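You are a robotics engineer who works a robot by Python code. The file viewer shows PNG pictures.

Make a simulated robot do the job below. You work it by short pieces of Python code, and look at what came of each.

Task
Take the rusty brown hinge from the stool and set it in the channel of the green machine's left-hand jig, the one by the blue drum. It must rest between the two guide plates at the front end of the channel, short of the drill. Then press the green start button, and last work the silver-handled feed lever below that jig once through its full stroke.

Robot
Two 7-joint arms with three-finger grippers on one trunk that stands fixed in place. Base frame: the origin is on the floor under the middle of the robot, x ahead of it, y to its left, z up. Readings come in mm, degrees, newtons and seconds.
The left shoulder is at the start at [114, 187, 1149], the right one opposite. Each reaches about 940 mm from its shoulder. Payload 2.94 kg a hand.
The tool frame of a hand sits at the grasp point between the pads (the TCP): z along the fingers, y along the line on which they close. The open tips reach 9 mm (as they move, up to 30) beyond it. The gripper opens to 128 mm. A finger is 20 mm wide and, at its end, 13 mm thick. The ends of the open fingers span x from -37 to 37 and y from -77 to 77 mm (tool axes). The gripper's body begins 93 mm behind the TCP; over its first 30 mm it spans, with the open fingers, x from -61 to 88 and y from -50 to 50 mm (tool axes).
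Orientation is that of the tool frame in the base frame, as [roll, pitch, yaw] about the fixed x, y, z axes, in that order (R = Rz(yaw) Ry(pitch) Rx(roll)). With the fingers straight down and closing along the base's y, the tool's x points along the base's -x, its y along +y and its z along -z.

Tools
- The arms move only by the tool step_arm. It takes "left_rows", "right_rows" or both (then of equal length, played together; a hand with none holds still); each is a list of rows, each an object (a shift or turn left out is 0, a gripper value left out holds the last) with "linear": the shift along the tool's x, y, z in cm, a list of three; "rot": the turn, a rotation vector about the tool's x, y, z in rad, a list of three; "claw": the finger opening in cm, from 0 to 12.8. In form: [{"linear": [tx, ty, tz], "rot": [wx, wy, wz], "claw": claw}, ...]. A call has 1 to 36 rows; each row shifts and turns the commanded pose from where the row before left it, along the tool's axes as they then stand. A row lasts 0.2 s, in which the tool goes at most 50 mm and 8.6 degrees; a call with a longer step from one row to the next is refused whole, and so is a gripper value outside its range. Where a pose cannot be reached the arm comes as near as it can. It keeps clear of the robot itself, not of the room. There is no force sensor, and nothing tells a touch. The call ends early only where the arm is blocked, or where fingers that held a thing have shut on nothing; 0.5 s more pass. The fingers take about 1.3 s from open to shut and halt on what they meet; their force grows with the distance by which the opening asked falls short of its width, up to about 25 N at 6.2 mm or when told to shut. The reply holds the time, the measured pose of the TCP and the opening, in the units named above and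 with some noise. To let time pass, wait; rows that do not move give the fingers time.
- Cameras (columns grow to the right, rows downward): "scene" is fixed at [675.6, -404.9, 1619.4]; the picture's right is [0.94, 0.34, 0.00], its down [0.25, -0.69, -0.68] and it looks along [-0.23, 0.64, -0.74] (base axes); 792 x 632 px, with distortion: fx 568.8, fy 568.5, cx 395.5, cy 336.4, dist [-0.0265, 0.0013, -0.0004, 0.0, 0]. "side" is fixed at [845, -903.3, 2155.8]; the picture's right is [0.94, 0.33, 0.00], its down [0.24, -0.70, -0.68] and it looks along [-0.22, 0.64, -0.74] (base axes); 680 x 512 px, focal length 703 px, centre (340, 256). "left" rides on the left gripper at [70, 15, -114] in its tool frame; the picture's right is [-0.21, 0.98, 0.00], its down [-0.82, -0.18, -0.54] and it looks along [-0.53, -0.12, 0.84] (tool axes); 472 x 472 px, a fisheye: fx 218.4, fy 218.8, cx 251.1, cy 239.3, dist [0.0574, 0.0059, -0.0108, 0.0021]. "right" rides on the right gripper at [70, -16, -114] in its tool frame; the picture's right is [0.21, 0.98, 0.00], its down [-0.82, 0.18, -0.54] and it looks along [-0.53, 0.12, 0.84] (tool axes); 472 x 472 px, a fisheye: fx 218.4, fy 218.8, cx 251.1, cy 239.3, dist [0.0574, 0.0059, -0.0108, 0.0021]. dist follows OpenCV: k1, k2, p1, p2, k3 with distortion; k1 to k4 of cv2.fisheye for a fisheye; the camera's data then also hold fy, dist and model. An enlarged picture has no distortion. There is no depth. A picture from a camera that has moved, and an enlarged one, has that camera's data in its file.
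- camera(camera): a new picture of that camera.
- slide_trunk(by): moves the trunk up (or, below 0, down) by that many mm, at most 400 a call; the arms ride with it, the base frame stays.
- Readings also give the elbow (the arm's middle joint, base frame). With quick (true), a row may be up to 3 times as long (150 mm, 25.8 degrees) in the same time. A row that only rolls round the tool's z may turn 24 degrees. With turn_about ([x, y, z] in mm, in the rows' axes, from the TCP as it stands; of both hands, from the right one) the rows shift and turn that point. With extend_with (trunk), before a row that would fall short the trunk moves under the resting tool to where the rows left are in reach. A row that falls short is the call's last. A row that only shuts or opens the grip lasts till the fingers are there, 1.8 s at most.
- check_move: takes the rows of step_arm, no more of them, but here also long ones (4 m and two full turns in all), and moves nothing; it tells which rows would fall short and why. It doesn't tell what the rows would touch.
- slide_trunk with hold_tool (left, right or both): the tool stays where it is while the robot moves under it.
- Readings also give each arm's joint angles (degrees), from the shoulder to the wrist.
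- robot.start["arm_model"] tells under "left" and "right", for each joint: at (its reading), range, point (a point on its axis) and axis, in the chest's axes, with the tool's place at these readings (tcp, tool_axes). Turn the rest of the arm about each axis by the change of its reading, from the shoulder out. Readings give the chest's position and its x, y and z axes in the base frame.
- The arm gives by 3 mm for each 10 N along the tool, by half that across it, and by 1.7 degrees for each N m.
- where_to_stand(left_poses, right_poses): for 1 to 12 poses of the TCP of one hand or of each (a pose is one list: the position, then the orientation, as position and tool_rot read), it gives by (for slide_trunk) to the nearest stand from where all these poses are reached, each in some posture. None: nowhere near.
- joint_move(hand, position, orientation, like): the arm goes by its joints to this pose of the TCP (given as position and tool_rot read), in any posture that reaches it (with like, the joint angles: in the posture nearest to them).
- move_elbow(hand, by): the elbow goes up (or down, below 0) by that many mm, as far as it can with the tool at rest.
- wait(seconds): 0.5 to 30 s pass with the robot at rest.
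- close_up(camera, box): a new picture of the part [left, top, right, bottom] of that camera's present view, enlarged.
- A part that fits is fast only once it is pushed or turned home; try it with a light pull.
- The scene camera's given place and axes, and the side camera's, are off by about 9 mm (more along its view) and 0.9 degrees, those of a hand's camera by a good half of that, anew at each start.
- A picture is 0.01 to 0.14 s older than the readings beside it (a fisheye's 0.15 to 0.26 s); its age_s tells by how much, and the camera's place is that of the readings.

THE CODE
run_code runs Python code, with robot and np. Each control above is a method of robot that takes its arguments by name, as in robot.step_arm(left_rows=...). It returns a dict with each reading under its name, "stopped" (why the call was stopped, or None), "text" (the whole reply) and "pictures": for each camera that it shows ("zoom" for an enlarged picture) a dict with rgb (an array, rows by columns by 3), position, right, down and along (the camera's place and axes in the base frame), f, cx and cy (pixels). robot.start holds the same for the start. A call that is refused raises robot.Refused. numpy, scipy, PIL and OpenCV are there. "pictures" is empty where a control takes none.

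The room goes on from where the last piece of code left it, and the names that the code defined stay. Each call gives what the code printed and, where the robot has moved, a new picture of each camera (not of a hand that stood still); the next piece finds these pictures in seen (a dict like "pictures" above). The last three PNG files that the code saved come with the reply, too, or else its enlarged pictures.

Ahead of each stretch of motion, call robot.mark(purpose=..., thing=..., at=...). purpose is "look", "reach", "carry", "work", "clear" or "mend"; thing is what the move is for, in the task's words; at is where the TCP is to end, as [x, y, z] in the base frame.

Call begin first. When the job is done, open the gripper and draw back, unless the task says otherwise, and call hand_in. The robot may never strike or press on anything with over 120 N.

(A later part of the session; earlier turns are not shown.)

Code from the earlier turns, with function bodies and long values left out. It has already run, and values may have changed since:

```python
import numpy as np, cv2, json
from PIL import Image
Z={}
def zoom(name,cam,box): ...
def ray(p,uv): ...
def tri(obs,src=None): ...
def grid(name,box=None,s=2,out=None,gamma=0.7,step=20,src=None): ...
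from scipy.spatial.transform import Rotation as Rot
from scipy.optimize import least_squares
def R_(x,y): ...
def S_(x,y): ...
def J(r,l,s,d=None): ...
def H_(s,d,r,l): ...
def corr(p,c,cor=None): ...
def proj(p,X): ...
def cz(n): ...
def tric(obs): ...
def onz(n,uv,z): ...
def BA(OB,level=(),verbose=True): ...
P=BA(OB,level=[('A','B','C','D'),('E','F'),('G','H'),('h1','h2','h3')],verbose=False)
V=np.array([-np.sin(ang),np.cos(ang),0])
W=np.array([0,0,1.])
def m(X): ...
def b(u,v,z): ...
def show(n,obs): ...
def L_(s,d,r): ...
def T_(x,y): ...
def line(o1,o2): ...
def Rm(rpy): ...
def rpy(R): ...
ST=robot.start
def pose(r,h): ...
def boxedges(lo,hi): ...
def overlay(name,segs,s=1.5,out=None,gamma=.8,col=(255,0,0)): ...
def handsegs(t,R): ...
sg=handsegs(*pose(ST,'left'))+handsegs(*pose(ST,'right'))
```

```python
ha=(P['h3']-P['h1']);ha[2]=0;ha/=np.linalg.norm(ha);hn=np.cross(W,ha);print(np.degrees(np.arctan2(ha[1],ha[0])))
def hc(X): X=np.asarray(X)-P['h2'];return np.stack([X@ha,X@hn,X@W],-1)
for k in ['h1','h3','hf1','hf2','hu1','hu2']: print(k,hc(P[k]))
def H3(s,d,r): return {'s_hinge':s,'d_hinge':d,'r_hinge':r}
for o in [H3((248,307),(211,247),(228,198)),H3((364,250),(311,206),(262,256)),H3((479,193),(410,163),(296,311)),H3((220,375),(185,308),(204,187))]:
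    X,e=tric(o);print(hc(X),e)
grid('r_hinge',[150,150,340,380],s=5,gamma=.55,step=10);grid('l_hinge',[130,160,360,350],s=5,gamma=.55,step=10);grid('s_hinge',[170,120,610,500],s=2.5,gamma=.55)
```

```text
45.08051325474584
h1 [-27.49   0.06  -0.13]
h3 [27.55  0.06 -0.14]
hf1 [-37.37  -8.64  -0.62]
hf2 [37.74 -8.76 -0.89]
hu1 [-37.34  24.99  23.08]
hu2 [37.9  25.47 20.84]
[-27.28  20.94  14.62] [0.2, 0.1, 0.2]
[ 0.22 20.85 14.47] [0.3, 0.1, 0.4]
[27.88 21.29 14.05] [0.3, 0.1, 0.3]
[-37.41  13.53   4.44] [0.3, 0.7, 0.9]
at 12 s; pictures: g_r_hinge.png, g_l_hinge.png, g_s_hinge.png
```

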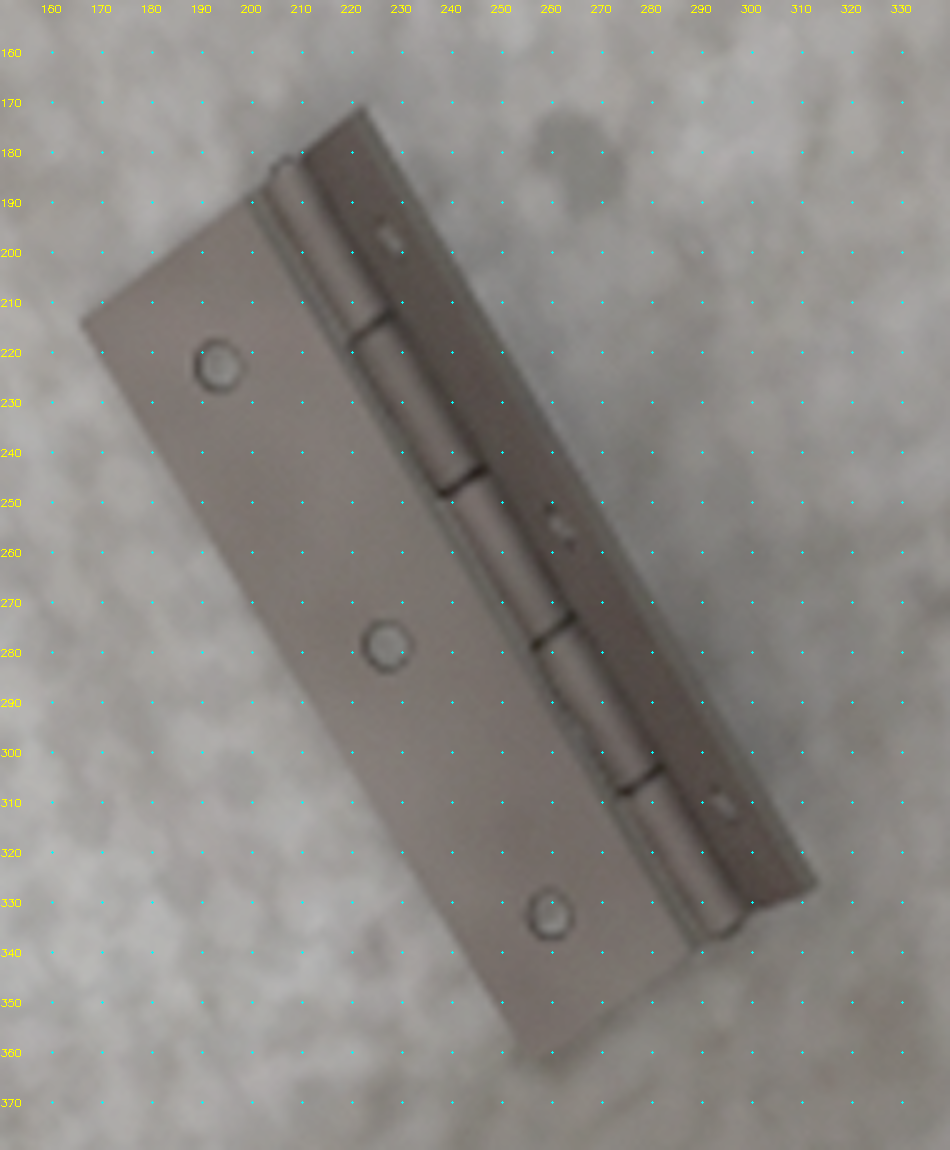

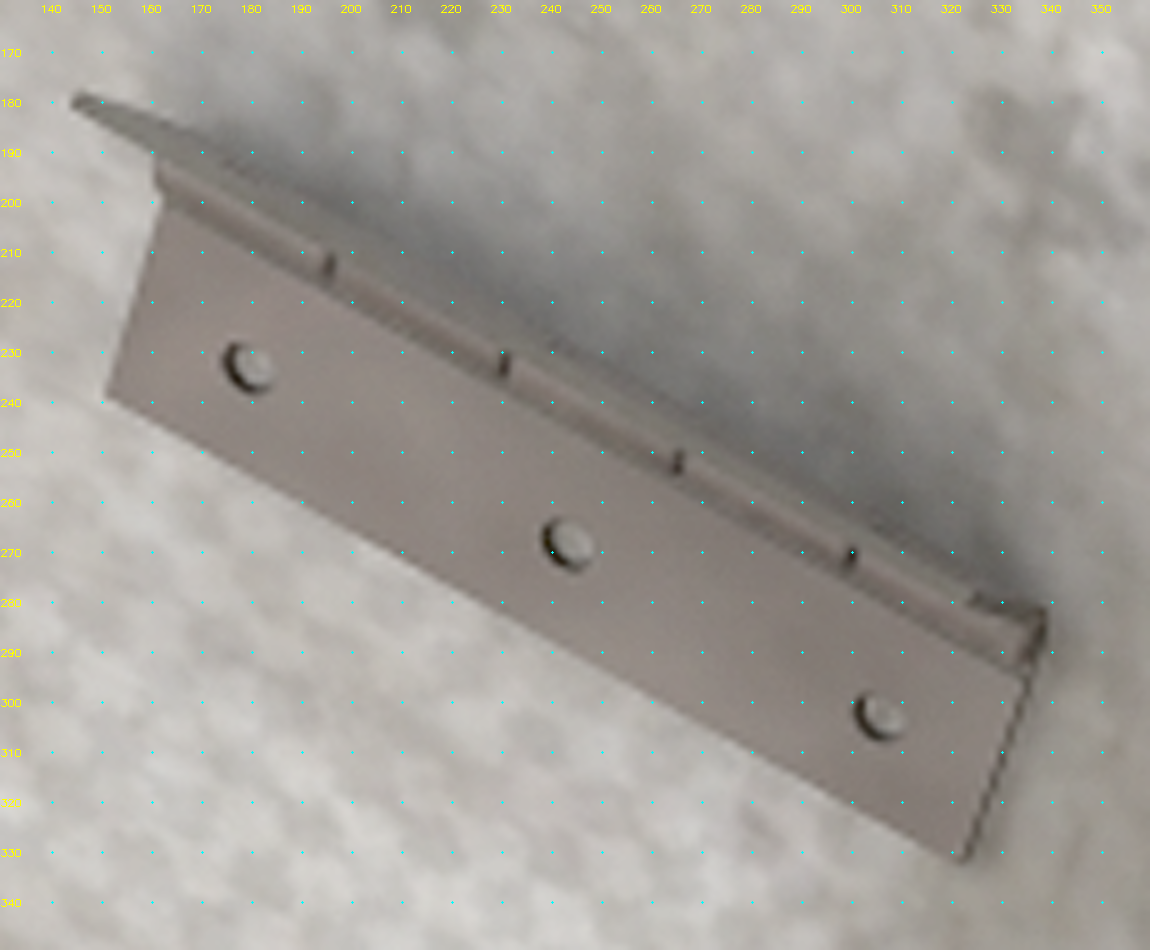

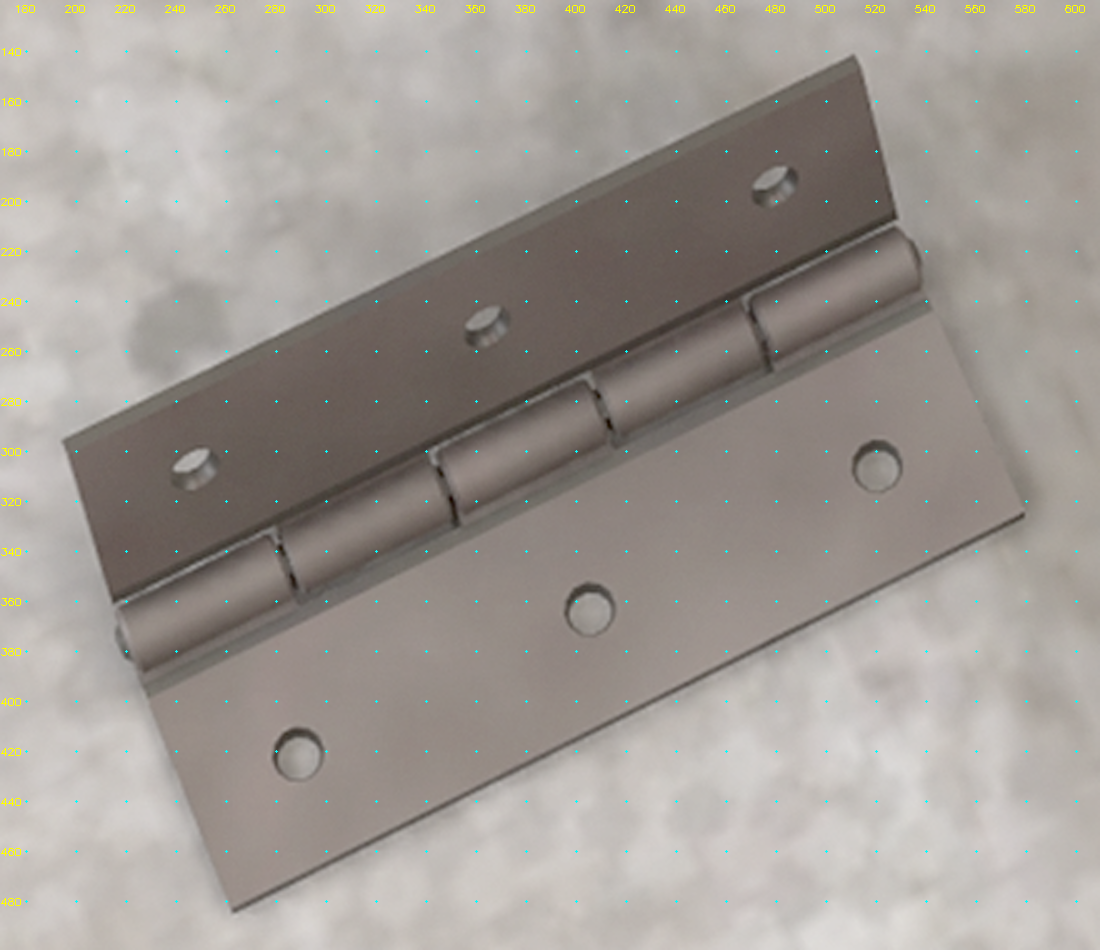

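```python
from scipy.spatial.transform import Slerp
# plate thickness
top=onz('l_head2',T_(420,221),966)
for zb in (946,950,952,954): print(zb,onz('l_head2',T_(421,185),zb),top)
HEAD=np.array([(543,-135),(177,-46),(89,-22),(-47,14),(-68,22),(-82,34),(-91,51),(-94,70),(-90,108),(-82,191),(-20,480),(600,320)],float)
def sd_poly(p,poly):
    d=np.full(len(p),1e9);ins=np.ones(len(p),bool)
    sgn=np.sign(np.sum(poly[:,0]*np.roll(poly[:,1],-1)-poly[:,1]*np.roll(poly[:,0],-1)))
    for a,c in zip(poly,np.roll(poly,-1,0)):
        e=c-a;t=np.clip((p-a)@e/(e@e),0,1);d=np.minimum(d,np.linalg.norm(p-a-t[:,None]*e,axis=1))
        ins&=sgn*(e[0]*(p[:,1]-a[1])-e[1]*(p[:,0]-a[0]))>0
    return np.where(ins,-d,d)
def sd_prism(p,poly,z0,z1):
    a=sd_poly(p[:,:2],poly);c=np.maximum(z0-p[:,2],p[:,2]-z1)
    return np.hypot(np.maximum(a,0),np.maximum(c,0))+np.minimum(np.maximum(a,c),0)
def boxpts(lo,hi,st=4):
    g=[np.linspace(l,h,max(2,int((h-l)/st)+1)) for l,h in zip(lo,hi)]
    p=np.stack(np.meshgrid(*g,indexing='ij'),-1).reshape(-1,3)
    return p[np.any((p==np.array(lo))|(p==np.array(hi)),1)]
BODY=np.vstack([boxpts((-43,-49,-157),(43,49,-97)),boxpts((-61,-20,-148),(-43,20,-98)),boxpts((-35,-35,-200),(35,35,-157)),boxpts((-45,-45,-280),(45,45,-195)),boxpts((55,0,-135),(88,32,-100))])
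def Rgrasp(a,lean,th):
    n=np.cross(W,a);d=np.sin(np.radians(lean))*n+np.cos(np.radians(lean))*W
    z=-d;x=-a;return np.array([x,np.cross(z,x),z]).T@Rot.from_euler('y',-th,degrees=True).as_matrix(),d
for tipz in (20,30):
 for lean in (30,35,40,45):
  out=[]
  for th in (0,5,8):
    for vh in (0,10):
        R,d=Rgrasp(V,lean,th);tip=b(-26,vh,804)+d*11;t=tip-R[:,2]*tipz
        out.append(sd_prism(m(t+BODY@R.T),HEAD,950,1103).min())
  print(tipz,lean,np.array(out))
def mkrows(t0,R0,poses,claws=None):
    rows=[]
    for i,(t,R) in enumerate(poses):
        r={'linear':(R0.T@(t-t0)/10).tolist(),'rot':Rot.from_matrix(R0.T@R).as_rotvec().tolist()}
        if claws is not None and claws[i] is not None: r['claw']=float(claws[i])/10
        rows.append(r);t0,R0=t,R
    return rows
Rg,dg=Rgrasp(ha,30,5);hax=P['h2']+14*hn+2*W
tg=hax+dg*11-10*ha-Rg[:,2]*28
Rp,dp=Rgrasp(V,42,5);tp=b(-26,2,804)+dp*11-Rp[:,2]*28
print(tg,rpy(Rg),tp,rpy(Rp))
t0,R0=pose(ST,'left')
r=robot.check_move(left_rows=mkrows(t0,R0,[(tg-Rg[:,2]*70,Rg),(tg,Rg),(tg+[0,0,100],Rg),(tp-V*150+[0,0,20],Rp),(tp,Rp)]));print(r)
```

```text
946 [701.09 344.86 946.  ] [697.53 343.68 966.  ]
950 [697.88 345.1  950.  ] [697.53 343.68 966.  ]
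952 [696.27 345.23 952.  ] [697.53 343.68 966.  ]
954 [694.67 345.35 954.  ] [697.53 343.68 966.  ]
20 30 [-17.53 -21.65 -10.42 -16.37  -5.53 -12.31]
20 35 [ -9.89 -12.75  -3.76  -9.25  -0.66  -5.22]
20 40 [-0.53 -2.55  3.29  0.02  7.7   1.87]
20 45 [10.56  8.14 14.56 11.17 17.21 13.49]
30 30 [-18.18 -22.26 -10.94 -16.18  -5.55 -12.41]
30 35 [ -9.08 -11.73  -4.35  -8.26  -0.48  -5.53]
30 40 [-0.4  -3.47  3.73  0.18  7.72  2.18]
30 45 [10.66  8.02 14.68 11.24 17.23 13.55]
[472.06 -69.6  536.17] [-149.91    4.33 -132.41] [700.88 279.59 832.9 ] [-137.89    3.71 -119.65]
{'stopped': None, 'text': 'left hand would fall short: row 1, 2, 3 (row 1: joint 5 at its end (1 is at the shoulder); short by 20.0 mm and 2.0 degrees; another posture of the arm reaches the last pose; with extend_with the robot looks for a place from which the rows are in reach)', 'left hand would fall short': 'row 1, 2, 3 (row 1: joint 5 at its end (1 is at the shoulder); short by 20.0 mm and 2.0 degrees; another posture of the arm reaches the last pose; with extend_with the robot looks for a place from which the rows are in reach)', 'pictures': {}}
at 12 s; pictures: scene, side
```

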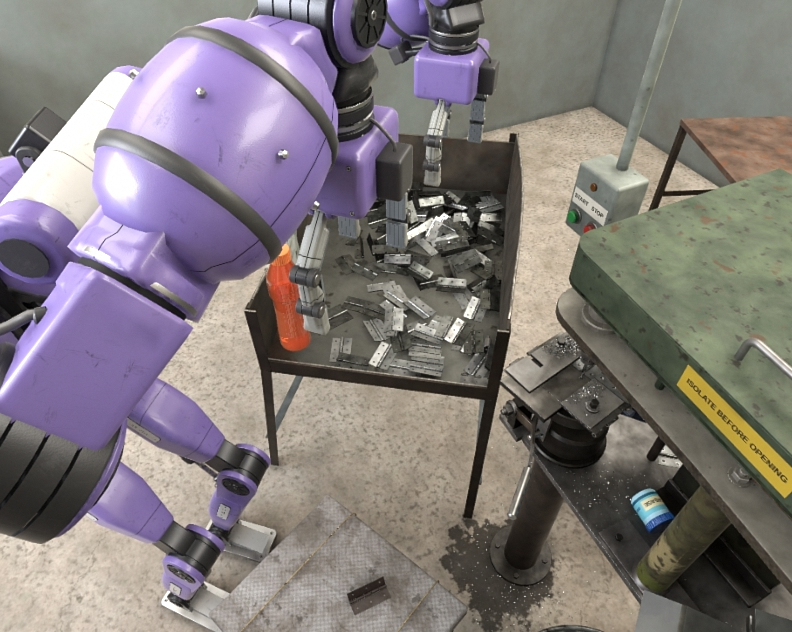

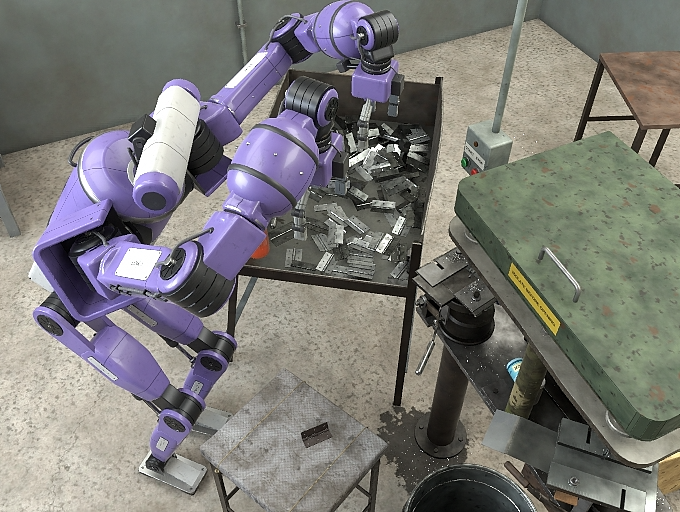

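```python
AM=ST['arm_model']
def chest(r): return np.array(r['chest position'],float),np.array(r['chest axes'],float).T
CH=chest(ST)
def rod(a,t):
    K=np.array([[0,-a[2],a[1]],[a[2],0,-a[0]],[-a[1],a[0],0]]);return np.eye(3)+np.sin(t)*K+(1-np.cos(t))*K@K
def fk(h,q,ch=None):
    c,C=ch or CH;M=AM[h];R=np.eye(3);t=np.zeros(3);pts=[]
    for i in range(7):
        p=np.array(M['point'][i]);a=np.array(M['axis'][i]);a=a/np.linalg.norm(a)
        pts.append(c+C@(R@p+t))
        Ri=rod(a,np.radians(q[i]-M['at'][i]));t=t+R@(p-Ri@p);R=R@Ri
    return c+C@(R@np.array(M['tcp'])+t),C@R@np.array(M['tool_axes']).T,np.array(pts)
t,R,pts=fk('left',ST['left_joint angles']);print(t,rpy(R),pts)
def ik(h,t,R,q0,w=0.01,ch=None,fix=None):
    lim=np.array(AM[h]['range']);q0=np.clip(q0,lim[:,0]+.01,lim[:,1]-.01)
    def f(q):
        a,B,pts=fk(h,q,ch);r=[a-t,Rot.from_matrix(B.T@R).as_rotvec()*300,w*(q-q0)]
        if fix: r.append([fix(q,pts)])
        return np.concatenate(r)
    s=least_squares(f,q0,bounds=(lim[:,0],lim[:,1]),max_nfev=60);return s.x,np.linalg.norm(s.fun[:6])
rng=np.random.default_rng(0)
def sols(h,t,R,n=25,ch=None):
    lim=np.array(AM[h]['range']);o=[]
    for i in range(n):
        q,e=ik(h,t,R,rng.uniform(lim[:,0],lim[:,1]),0.002,ch)
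        if e<1:o.append(np.concatenate([q,fk(h,q,ch)[2][3]]))
    o=np.array(o);return o[np.argsort(o[:,2])].round() if len(o) else o
np.set_printoptions(linewidth=160)
print(sols('left',tg,Rg,30));print(sols('left',tp,Rp,30))
```

```text
[ 486.45  350.11 1184.26] [ 180.     -0.02 -179.96] [[  84.41  124.81 1123.84]
 [ 115.1   186.32 1148.38]
 [ 143.3   287.13 1179.46]
 [ 233.41  510.78 1267.31]
 [ 323.3   476.91 1325.02]
 [ 486.49  350.08 1422.2 ]
 [ 486.5   350.11 1367.24]]
[[  99.   29. -121.   98.   11.  -49. -172.  446.  225.  982.]
 [  82.   35. -100.   99.   12.  -53.  164.  395.  287.  917.]
 [  65.   35.  -77.   99.   11.  -57.  141.  319.  314.  851.]
 [  55.   31.  -65.   98.    9.  -59.  128.  268.  311.  817.]
 [  49.   28.  -57.   98.    8.  -60.  119.  233.  301.  797.]
 [  47.   26.  -53.   98.    7.  -61.  116.  218.  295.  789.]
 [  43.   23.  -48.   98.    6.  -61.  110.  194.  283.  779.]
 [  30.    5.  -27.   97.   -0.  -63.   82.   99.  195.  755.]
 [  26.   -6.  -17.   97.   -4.  -62.   68.   66.  137.  761.]
 [  23.  -15.   -9.   97.   -6.  -61.   57.   50.   89.  775.]
 [  23.  -23.   -2.   97.   -9.  -60.   47.   43.   46.  792.]]
[[ 138.   81. -141.  102.   36.   -6.  159.  341.  457. 1245.]
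 [ 136.   82. -138.  102. -136.    7.  -29.  338.  461. 1240.]
 [ 128.   86. -127.  103. -119.   11.  -50.  326.  477. 1219.]
 [ 123.   87. -120.  103. -116.   13.  -55.  320.  484. 1208.]
 [ 114.   88. -108.  103.   68.  -17.  118.  311.  494. 1188.]
 [ 102.   89.  -92.  103.   70.  -22.  113.  301.  503. 1166.]
 [  98.   89.  -87.  103. -110.   23.  -68.  298.  506. 1158.]
 [  95.   89.  -83.  103.   71.  -24.  111.  295.  508. 1152.]
 [  91.   89.  -78.  103.   71.  -26.  110.  292.  510. 1144.]
 [  83.   88.  -68.  103.   71.  -29.  107.  286.  513. 1127.]
 [  69.   84.  -48.  102.   70.  -36.  102.  275.  517. 1088.]
 [  59.   79.  -33.  102.   68.  -43.   98.  265.  514. 1045.]
 [  58.   78.  -31.  102.   68.  -45.   97.  263.  513. 1038.]
 [  50.   64.  -11.  101.   61.  -59.   89.  252.  486.  958.]
 [  50.   62.   -9.  101. -119.   60.  -92.  252.  482.  950.]
 [  49.   58.   -5.  101. -122.   64.  -95.  251.  467.  928.]
 [  51.   35.   15.  101.   44.  -84.   69.  264.  366.  842.]
 [ -33.  147.   22.   95.   99.    7.  110.  347.  401. 1268.]
 [  58.   17.   31.  102.   29.  -96.   52.  293.  262.  817.]
 [ -38.  142.   32.   95.  163.    1.   40.  334.  428. 1250.]
 [ -38.  141.   33.   95. -164.    1.    7.  333.  429. 1249.]
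 [ -47.  136.   47.   94.  -98.    7.  -65.  319.  453. 1225.]
 [  91.   -8.   78.  103.  -13. -103.    7.  389.   69.  923.]
 [ 123.   -3.  119.  103.  141.   87.  157.  448.   41. 1096.]
 [ 141.   16.  147.  102.  -55.  -66.  -43.  463.  114. 1233.]
 [ 141.   16.  147.  102.  124.   66.  137.  463.  114. 1233.]]
at 12 s; pictures: none, as the robot has not moved
```

```python
def bestq5(t,R,ch=None):
    out=[]
    for q3 in (-125,-110,-95,-80,-65):
        q,e=ik('left',t,R,np.array([80,35,q3,99,11,-55,150.]),0.0005,ch,fix=lambda q,p:q[2]-q3)
        out.append(q[4]-180)
    return np.array(out)
sv=AM['left']['range'][6];AM['left']['range'][6]=[-400,400]
for dz in (-150,-75,0,75):
  for lean,th in [(30,0),(30,5),(30,10),(25,5),(35,5)]:
    Rx,_=Rgrasp(ha,lean,th);tx=hax+dg*11-10*ha-Rx[:,2]*28
    ch=(CH[0]+[0,0,dz],CH[1])
    print(dz,lean,th,bestq5(tx,Rx,ch),bestq5(tx-Rx[:,2]*70,Rx,ch))
AM['left']['range'][6]=sv
def PL(t,R): return [float(x) for x in list(t)+list(rpy(R))]
print(robot.where_to_stand(left_poses=[PL(tg,Rg),PL(tp,Rp)])['text'])
print(robot.where_to_stand(right_poses=[PL(tg,Rg),PL(tp,Rp)])['text'])
t0r,R0r=pose(ST,'right')
print(robot.check_move(right_rows=mkrows(t0r,R0r,[(tg-Rg[:,2]*70,Rg),(tg,Rg),(tg+[0,0,100],Rg),(tp-V*150+[0,0,20],Rp),(tp,Rp)]))['text'])
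```

```text
-150 30 0 [-159.27 -154.16 -151.82 -151.34 -152.61] [-156.88 -151.33 -148.51 -147.42 -147.99]
-150 30 5 [-157.33 -155.   -154.74 -156.   -158.89] [-155.01 -152.01 -151.22 -151.98 -154.52]
-150 30 10 [-154.88 -155.18 -157.1  -160.32 -165.16] [-152.   -151.62 -153.18 -156.28 -161.43]
-150 25 5 [-147.63 -145.71 -146.34 -148.71 -153.02] [-144.64 -141.81 -141.73 -143.46 -147.28]
-150 35 5 [-166.43 -164.21 -163.34 -163.57 -165.01] [-164.85 -162.21 -161.01 -160.9  -162.08]
-75 30 0 [-165.76 -161.14 -158.72 -157.95 -158.74] [-164.64 -159.78 -157.05 -155.85 -156.14]
-75 30 5 [-163.65 -162.1  -162.04 -163.15 -165.52] [-162.5  -160.61 -160.24 -161.06 -163.25]
-75 30 10 [-161.3  -162.54 -164.79 -167.89 -172.06] [-159.63 -160.66 -162.82 -165.99 -170.48]
-75 25 5 [-153.95 -152.77 -153.66 -156.05 -160.04] [-152.37 -150.55 -150.93 -152.9  -156.67]
-75 35 5 [-172.79 -171.37 -170.65 -170.59 -171.31] [-172.24 -170.65 -169.76 -169.52 -170.09]
0 30 0 [-171.29 -166.94 -164.23 -162.96 -163.07] [-171.01 -166.61 -163.78 -162.22 -161.96]
0 30 5 [-168.96 -167.96 -167.93 -168.74 -170.47] [-168.69 -167.53 -167.32 -167.94 -169.51]
0 30 10 [-166.65 -168.55 -170.96 -173.85 -177.35] [-166.02 -167.89 -170.28 -173.19 -176.84]
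0 25 5 [-158.95 -158.33 -159.34 -161.61 -165.15] [-158.54 -157.49 -158.14 -160.08 -163.43]
0 35 5 [-178.37 -177.57 -176.88 -176.41 -176.31] [-178.43 -177.54 -176.76 -176.18 -175.96]
75 30 0 [-176.41 -172.05 -168.79 -166.74 -165.96] [-176.55 -172.4  -169.24 -167.1  -166.06]
75 30 5 [-173.6  -173.03 -172.95 -173.4  -174.43] [-173.92 -173.26 -173.07 -173.34 -174.21]
75 30 10 [-171.17 -173.62 -176.23 -178.99 -181.96] [-171.31 -173.71 -176.21 -178.85 -181.78]
75 25 5 [-162.79 -162.58 -163.66 -165.76 -168.86] [-163.5  -162.98 -163.71 -165.46 -168.3 ]
75 35 5 [-183.68 -183.48 -182.85 -181.94 -180.91] [-183.83 -183.54 -182.82 -181.85 -180.77]
by: 0.0
by: None
right hand would fall short: row 1, 2, 3, 4, 5 (row 1: the arm would meet the robot's body; short by 141.0 mm and 12.0 degrees; no clear posture reaches the last pose from here; it does with the tool turned by [9.0, -6.0, 10.0] degrees about the base axes; with extend_with the robot looks for a place from which the rows are in reach)
at 12 s; pictures: scene, side
```

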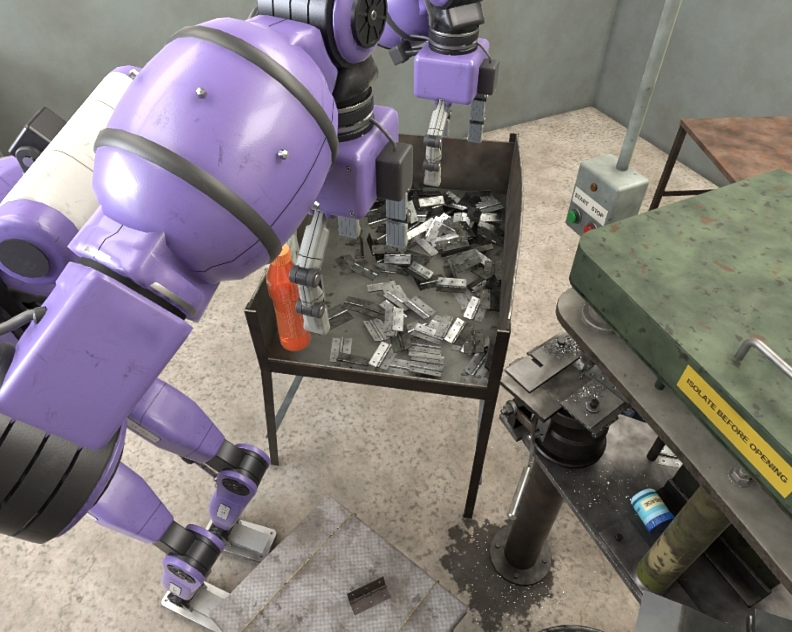

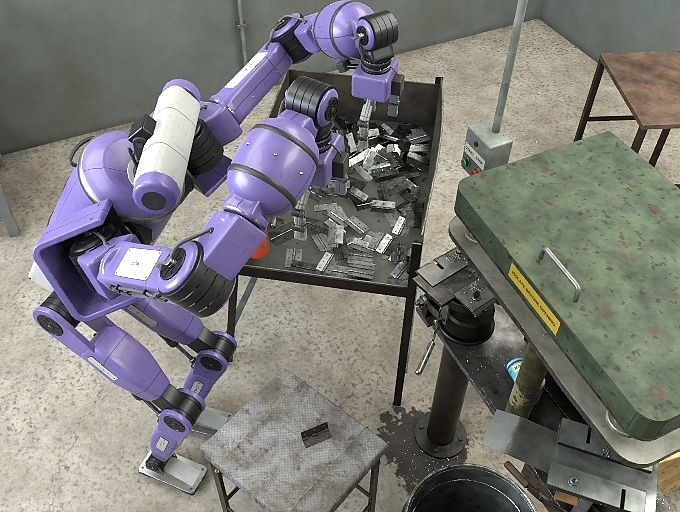

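```python
for lean,th in [(28,0),(28,3),(27,5),(26,5),(25,5),(24,5),(25,8),(22,5)]:
    Rx,_=Rgrasp(ha,lean,th);tx=hax+dg*11-10*ha-Rx[:,2]*28
    print(lean,th,robot.check_move(left_rows=mkrows(t0,R0,[(tx-Rx[:,2]*70,Rx),(tx,Rx),(tx+[0,0,100],Rx),(tp-V*150+[0,0,20],Rp),(tp,Rp)]))['text'])
```

```text
28 0 every row is in reach
28 3 every row is in reach
27 5 every row is in reach
26 5 every row is in reach
25 5 every row is in reach
24 5 every row is in reach
25 8 every row is in reach
22 5 every row is in reach
at 12 s; pictures: scene, side
```

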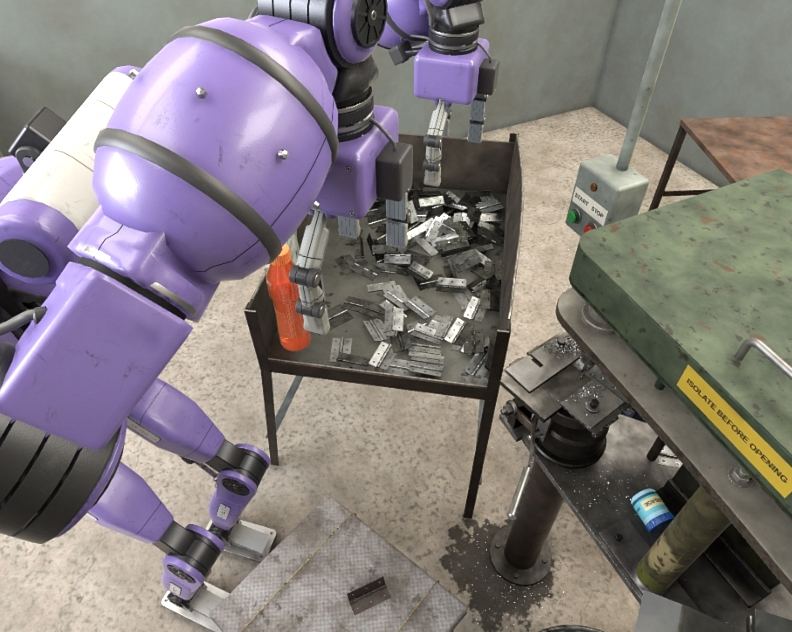

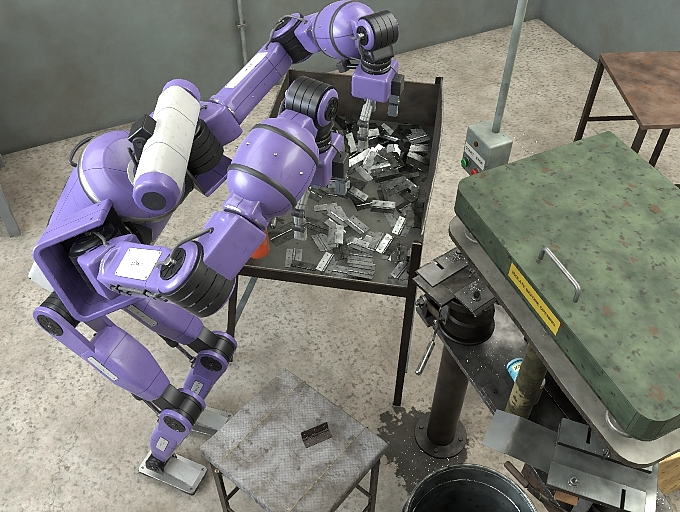

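```python
from scipy.interpolate import CubicSpline
LAST=ST
CMD={h:pose(ST,h) for h in ('left','right')}
def path(start,wps,vmax=40,wmax=7,blend=40,nmin=1,ease=True):
    ps=[start]+list(wps)
    T=np.array([p[0] for p in ps]);Rs=Rot.from_matrix(np.array([p[1] for p in ps]))
    L=np.array([max(np.linalg.norm(T[i+1]-T[i]),np.degrees((Rs[i].inv()*Rs[i+1]).magnitude())*vmax/wmax,1e-6) for i in range(len(ps)-1)])
    S=np.concatenate([[0],np.cumsum(L)]);sl=Slerp(S,Rs)
    def at(s):
        w=min(blend,s,S[-1]-s) if len(ps)>2 else 0
        ss=np.clip(s+np.linspace(-w,w,21),0,S[-1])
        return np.array([np.interp(ss,S,T[:,k]).mean() for k in range(3)]),sl(ss).mean().as_matrix()
    n=max(nmin,int(np.ceil(S[-1]/vmax)))
    while True:
        i=np.arange(n);v=np.minimum(1,np.minimum(i+1,n-i)/3.) if ease else np.ones(n)
        if v.max()/v.sum()*S[-1]<=vmax:break
        n+=1
    ss=np.cumsum(v)/v.sum()*S[-1];ss[-1]=S[-1]
    return [at(s) for s in ss]
def run(h,poses,claws=None,check=True):
    global LAST
    rows=mkrows(*CMD[h],poses,claws)
    if check:
        c=robot.check_move(**{h+'_rows':rows})['text']
        if 'every row' not in c: print('CHECK',c);return None
    r=robot.step_arm(**{h+'_rows':rows});LAST=r
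    t,R=pose(r,h);print('rows',len(rows),'stopped',r['stopped'],'t',r['time_s'],'pos',t,'err',t-poses[-1][0],np.degrees(Rot.from_matrix(poses[-1][1].T@R).as_rotvec()),'gap',r[h+'_finger_gap'])
    print('q',r[h+'_joint angles'],'elbow',r[h+'_elbow'],'chest',r['chest position'])
    CMD[h]=poses[-1] if r['stopped'] is None else (t,R)
    return r
Rg,_=Rgrasp(ha,26,6);tg=hax+dg*11-9*ha-Rg[:,2]*28
pre=tg-Rg[:,2]*55
ps=path(CMD['left'],[(pre,Rg)],vmax=42)
q=np.array(ST['left_joint angles'])
for t,R in ps[::3]+[ps[-1]]:
    q,e=ik('left',t,R,q,0.02);print(t,q.round(),round(e,1),fk('left',q)[2][3].round())
robot.mark(purpose='reach',thing='rusty brown hinge',at=tg.tolist())
cl=[None]*len(ps);cl[3]=18
r=run('left',ps,cl)
```

```text
[ 485.09  343.43 1172.93] [ 143.  102.  -78.  104.  -65.  113. -140.] 0.0 [ 230.  513. 1265.]
[ 480.19  282.9  1084.37] [ 137.  104.  -82.  119.  -66.   95. -125.] 0.0 [ 223.  519. 1252.]
[474.67 214.8  984.74] [ 129.  100.  -87.  131.  -76.   76. -106.] 0.0 [ 249.  513. 1241.]
[469.16 146.7  885.1 ] [118.  89. -91. 138. -98.  63. -79.] 0.0 [ 313.  488. 1208.]
[463.64  78.6  785.47] [ 104.   72.  -91.  136. -124.   61.  -52.] 0.0 [ 380.  442. 1125.]
[458.13  10.49 685.84] [  90.   55.  -91.  126. -146.   65.  -35.] 0.0 [ 404.  381. 1016.]
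[453.23 -50.04 597.28] [  81.   41.  -91.  112. -160.   65.  -26.] 0.0 [390. 321. 928.]
[452.61 -57.61 586.21] [  80.   39.  -92.  109. -161.   65.  -25.] 0.0 [387. 313. 919.]
rows 20 stopped stopped in row 7 (left hand): the arm was blocked (arm near the robot's body); the commanded pose is now the measured one t 14.0 pos [ 475.9  252.7 1039.6] err [ 23.29 310.31 453.39] [-17.27  12.    34.7 ] gap 18.3
q [129.4, 102.2, -79.1, 125.3, -69.5, 87.2, -116.5] elbow [233.4, 519.3, 1245.5] chest [67.2, -0.7, 1134.6]
at 14 s; pictures: scene, left, side
```

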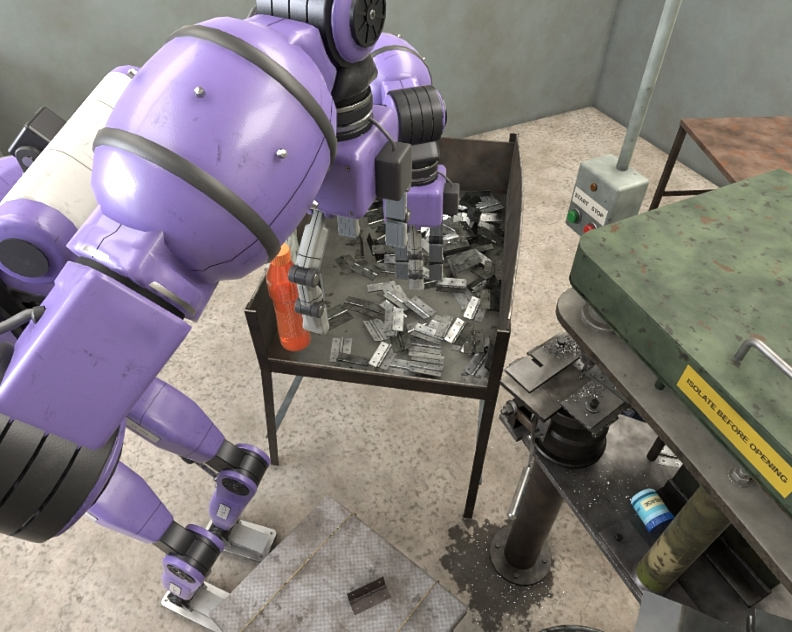

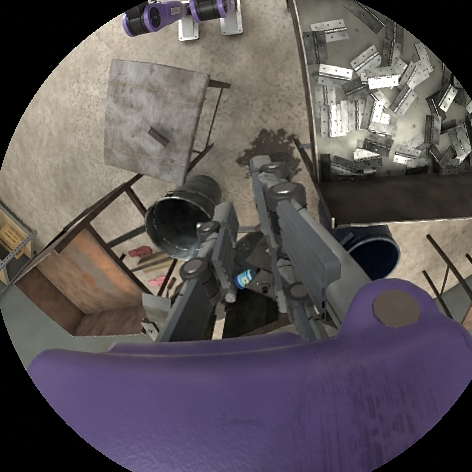

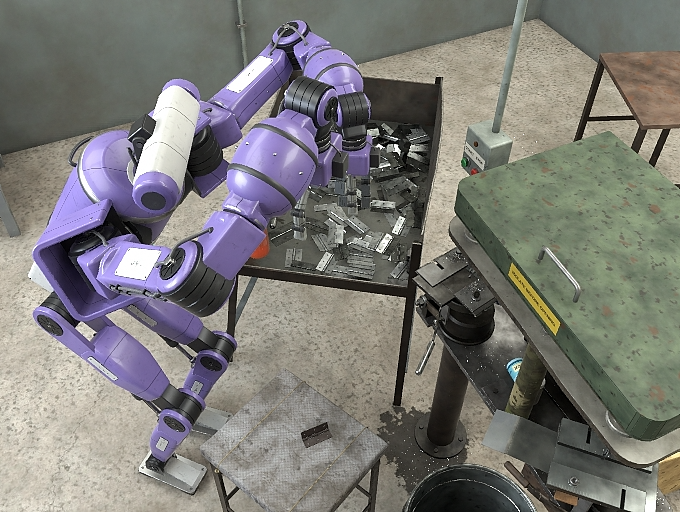

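```python
print(r['text'])
print(fk('left',r['left_joint angles'])[2]);print(fk('right',r['right_joint angles'])[2])
print([p[0] for p in ps[4:8]])
Z['l_full1']=seen['left']
p=zoom('d_body','side',[20,0,420,330]);p=zoom('s_fing','scene',[370,170,490,300]);p=zoom('l_fing','left',[190,140,330,280])
R1=r
```

```text
time_s: 14.0
left_position: [475.9, 252.7, 1039.6]
left_tool_rot: [-174.6, 3.2, -168.9]
left_finger_gap: 18.3
left_joint angles: [129.4, 102.2, -79.1, 125.3, -69.5, 87.2, -116.5]
left_elbow: [233.4, 519.3, 1245.5]
right_position: [486.0, -20.4, 1254.8]
right_tool_rot: [180.0, 0.0, -180.0]
right_finger_gap: 128.1
right_joint angles: [148.3, 56.4, -64.2, 91.6, -57.9, 115.2, -101.1]
right_elbow: [404.0, -307.3, 1337.1]
left joints allow a turn about the tool's z of: [50.0, -10.0]
trunk travel left (down, up): [-340.0, 207.0]
chest position: [67.2, -0.7, 1134.6]
chest axes: [[0.8431, -0.0001, -0.5377], [0.0, 1.0, -0.0001], [0.5377, 0.0, 0.8431]]
stopped in row 7 (left hand): the arm was blocked (arm near the robot's body); the commanded pose is now the measured one
[[  84.41  124.81 1123.84]
 [ 116.51  187.42 1143.25]
 [ 143.13  289.55 1171.29]
 [ 233.65  518.23 1244.56]
 [ 321.85  451.38 1262.1 ]
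 [ 460.67  270.51 1275.66]
 [ 464.62  266.06 1221.02]]
[[  84.51 -126.39 1123.84]
 [ 114.56 -187.58 1149.88]
 [ 200.04 -232.22 1201.15]
 [ 405.61 -308.9  1334.5 ]
 [ 448.82 -225.46 1395.24]
 [ 488.45  -22.49 1492.46]
 [ 488.45  -22.55 1437.42]]
[array([ 478.35,  260.2 , 1051.16]), array([ 476.51,  237.5 , 1017.95]), array([474.67, 214.8 , 984.74]), array([472.83, 192.1 , 951.53])]
at 14 s; pictures: d_body.png, s_fing.png, l_fing.png
```

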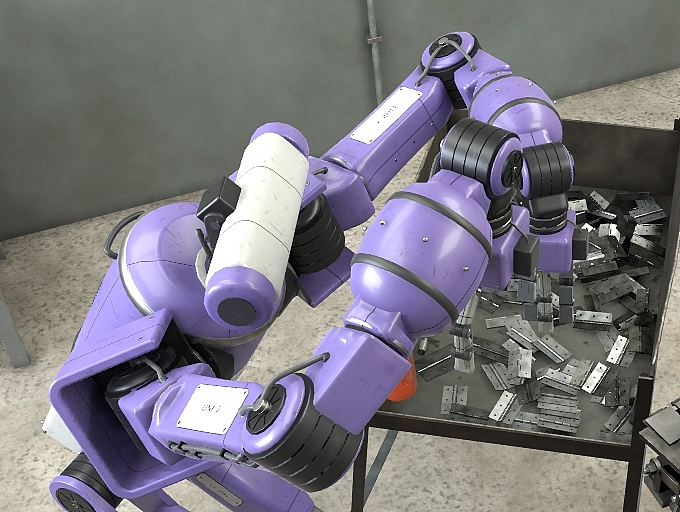

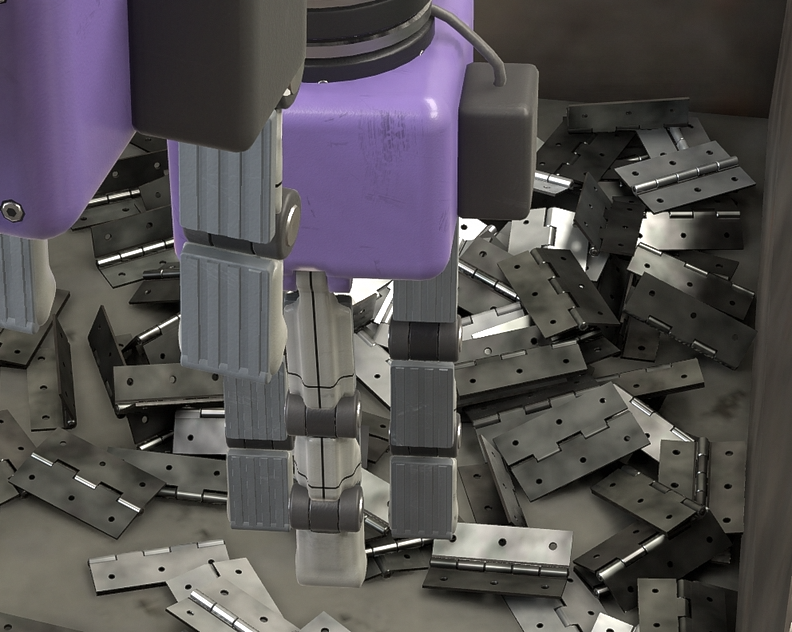

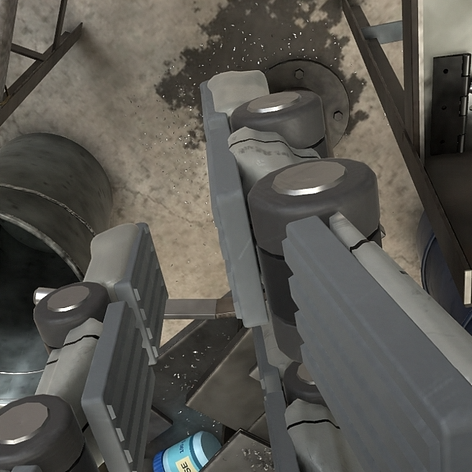

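```python
t1,Rr1=CMD['left']
def chk(h,poses): return robot.check_move(**{h+'_rows':mkrows(*CMD[h],poses)})['text']
for nm,d in [('+x',[60,0,0]),('-x',[-30,0,0]),('-x',[-60,0,0]),('-x',[-100,0,0]),('-y',[0,-60,0]),('-y',[0,-120,0]),('-z',[0,0,-60]),('-z',[0,0,-200])]:
    print(nm,d,chk('left',[(t1+d,Rr1)]))
for a in (-15,-30,-60,-120): print('roll',a,chk('left',[(t1,Rr1@Rot.from_euler('z',a,degrees=True).as_matrix())]))
print(chk('left',path(CMD['left'],[(pre,Rg)],vmax=42)))
```

```text
+x [60, 0, 0] every row is in reach
-x [-30, 0, 0] every row is in reach
-x [-60, 0, 0] every row is in reach
-x [-100, 0, 0] every row is in reach
-y [0, -60, 0] every row is in reach
-y [0, -120, 0] every row is in reach
-z [0, 0, -60] every row is in reach
-z [0, 0, -200] every row is in reach
roll -15 every row is in reach
roll -30 every row is in reach
roll -60 every row is in reach
roll -120 every row is in reach
every row is in reach
at 14 s; pictures: scene, side
```

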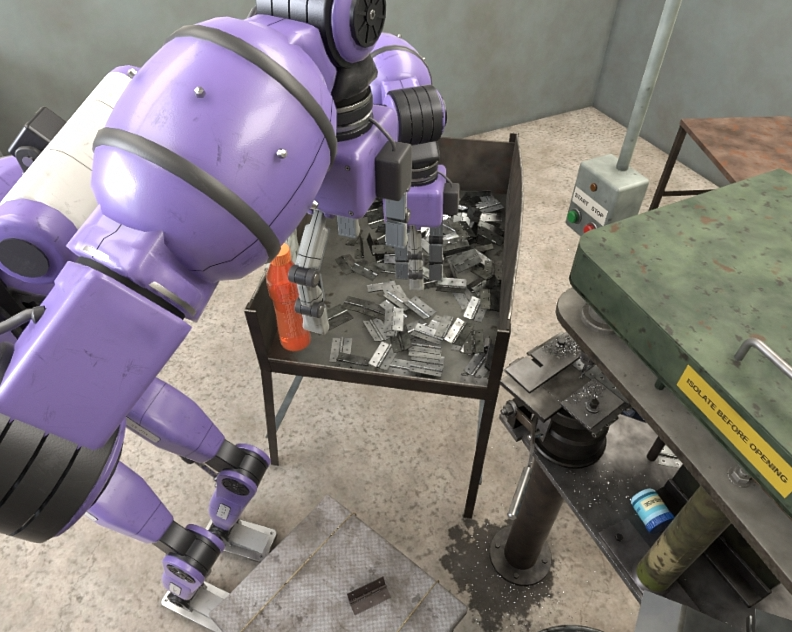

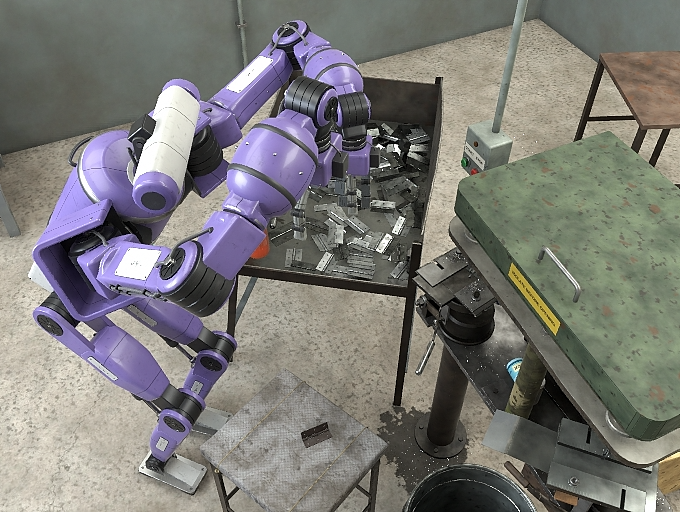

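```python
def ontool(n,uv,t,R,k,val):
    o,d=ray(cz(n),uv);o=R.T@(o-t);d=R.T@d;return o+d*(val-o[k])/d[k]
t1,Rr1=pose(R1,'left')
for uv in [(390,535),(452,538),(228,527),(292,530),(392,457),(453,459)]: print(ontool('s_fing',uv,t1,Rr1,1,9.1))
for uv in [(297,583),(363,586)]: print('thumb',ontool('s_fing',uv,t1,Rr1,1,-21))
for uv in [(418,450),(459,455)]: print('open',ontool('s_hand2',uv,*pose(ST,'left'),1,64))
for uv in [(282,582),(331,588)]: print('open thumb',ontool('s_hand2',uv,*pose(ST,'left'),1,-76))
for uv,x in [((200,83),37),((262,71),37),((146,222),10),((94,238),10),((250,185),38),((378,185),38),((232,110),38),((322,105),38)]: print('cam',ontool('l_fing',uv,t1,Rr1,0,x))
sl=Slerp([0,1],Rot.from_matrix([Rr1,Rg]))
ps=path(CMD['left'],[(np.array([545,205,830.]),sl(.35).as_matrix()),(pre,Rg)],vmax=32,blend=120)
q=np.array(R1['left_joint angles'])
for t,R in ps[::2]+[ps[-1]]:
    q,e=ik('left',t,R,q,0.02);print(t,q.round(),round(e,1),fk('left',q)[2][[3,5]].round().ravel())
```

```text
[-14.86   9.1   28.91]
[-35.44   9.1   28.85]
[39.56  9.1  29.02]
[17.94  9.1  28.91]
[-15.78   9.1   -2.19]
[-35.57   9.1   -2.52]
thumb [ 12.19 -21.    28.06]
thumb [ -9.37 -21.    27.84]
open [-15.    64.     9.97]
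open [-35.99  64.     9.  ]
open thumb [ 12.42 -76.     7.86]
open thumb [-10.7  -76.     6.22]
cam [37.    8.45 26.12]
cam [37.   20.9  23.97]
cam [ 10.   -10.22  27.39]
cam [ 10.   -22.13  24.41]
cam [ 38.    15.03 -38.57]
cam [ 38.    28.33 -46.48]
cam [38.   14.13 -3.58]
cam [ 38.    27.46 -12.19]
[ 479.1   250.49 1029.9 ] [ 129.  102.  -80.  126.  -71.   86. -116.] 0.0 [ 233.  519. 1243.  461.  271. 1266.]
[495.09 239.45 981.38] [ 124.  100.  -83.  127.  -76.   77. -112.] 0.0 [ 247.  516. 1234.  472.  265. 1217.]
[513.57 225.55 923.51] [ 118.   96.  -86.  126.  -84.   68. -106.] 0.0 [ 270.  510. 1219.  484.  256. 1158.]
[524.89 205.25 869.1 ] [113.  91. -89. 126. -92.  61. -98.] 0.0 [ 296.  501. 1200.  488.  241. 1101.]
[527.54 177.15 818.91] [ 108.   86.  -91.  125. -103.   56.  -87.] 0.0 [ 324.  487. 1174.  483.  217. 1049.]
[521.48 141.25 772.93] [ 102.   79.  -91.  125. -115.   53.  -73.] 0.0 [ 351.  470. 1139.  469.  185. 1001.]
[507.42  98.18 730.83] [  96.   71.  -90.  125. -128.   55.  -58.] 0.0 [ 373.  446. 1093.  447.  146.  956.]
[491.76  53.67 689.51] [  90.   62.  -89.  123. -139.   58.  -46.] 0.0 [ 388.  415. 1039.  422.  105.  911.]
[476.1    9.16 648.19] [  85.   53.  -88.  119. -149.   62.  -37.] 0.0 [391. 379. 984. 398.  63. 867.]
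[460.44 -35.35 606.87] [  80.   44.  -88.  113. -158.   65.  -31.] 0.0 [384. 338. 932. 374.  20. 821.]
[452.61 -57.61 586.21] [  77.   39.  -89.  109. -162.   65.  -28.] 0.0 [376. 317. 908. 362.  -2. 799.]
[452.61 -57.61 586.21] [  77.   39.  -89.  109. -162.   65.  -28.] 0.0 [376. 317. 908. 362.  -2. 799.]
at 14 s; pictures: none, as the robot has not moved
```

```python
robot.mark(purpose='reach',thing='rusty brown hinge',at=tg.tolist())
r=run('left',ps);R2=r
```

```text
rows 21 stopped None t 18.6 pos [452.2 -58.3 588.6] err [-0.41 -0.69  2.39] [-0.1   0.27  0.11] gap 18.3
q [80.4, 39.0, -91.4, 109.3, -160.7, 64.4, -25.2] elbow [387.0, 311.9, 921.4] chest [67.5, -0.8, 1134.8]
at 19 s; pictures: scene, left, side
```

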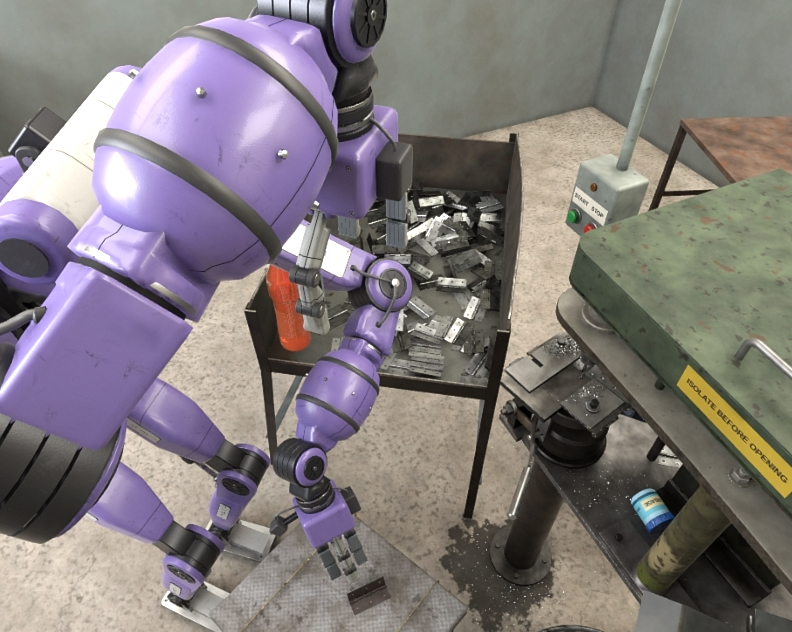

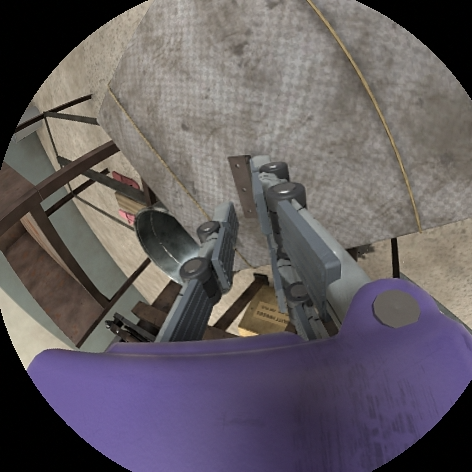

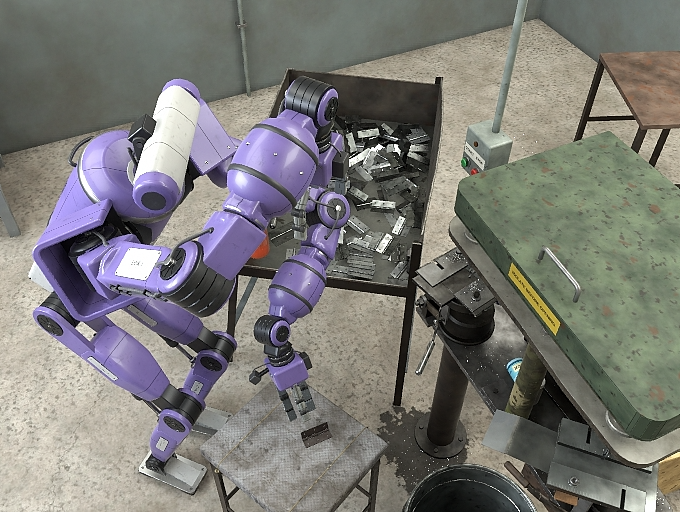

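```python
Z['l_full2']=seen['left']
p=zoom('l_h2','left',[205,145,295,235]);p=zoom('s_h2','scene',[305,535,415,625]);p=zoom('r_h2','right',[205,85,275,155])
def hingesegs(c,a,n,up=W):
    f=lambda x,y,z:c+x*a+y*n+z*up
    pts=[(-8.7,0),(14,0),(25.3,22)];s=[]
    for y,z in pts:s.append((f(-37.5,y,z),f(37.5,y,z)))
    for x in (-37.5,37.5):
        for i in range(2): s.append((f(x,*pts[i]),f(x,*pts[i+1])))
    for x in (-27.5,0,27.5): s+= [(f(x-2,0,0),f(x+2,0,0)),(f(x,-2,0),f(x,2,0))]
    return s
def tipsegs(t,R,g,zt=28.5):
    E=boxedges((-10,-g/2-13,zt-20),(10,-g/2,zt))+boxedges((17,g/2,zt-20),(37,g/2+13,zt))+boxedges((-37,g/2,zt-20),(-17,g/2+13,zt))
    return [(t+R@a,t+R@c) for a,c in E]
sg=hingesegs(P['h2'],ha,hn)+tipsegs(*pose(R2,'left'),18.3)
overlay('l_h2',sg,s=2.5);overlay('s_h2',sg,s=1.5);overlay('r_h2',sg,s=2.5)
print(Z['l_h2']['position'],Z['l_full2']['position'])
t2,Rr2=pose(R2,'left');print(Rr2.T@(Z['l_h2']['position']-t2), R0.T@(Z['l_jig']['position']-t0), Rr1.T@(Z['l_fing']['position']-t1))
```

```text
[352.1 -73.9 677. ] [352.1 -73.9 677. ]
[  70.79   15.12 -113.3 ] [  71.2   15.5 -114.5] [  69.37   15.76 -114.14]
at 19 s; pictures: o_l_h2.png, o_s_h2.png, o_r_h2.png
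```

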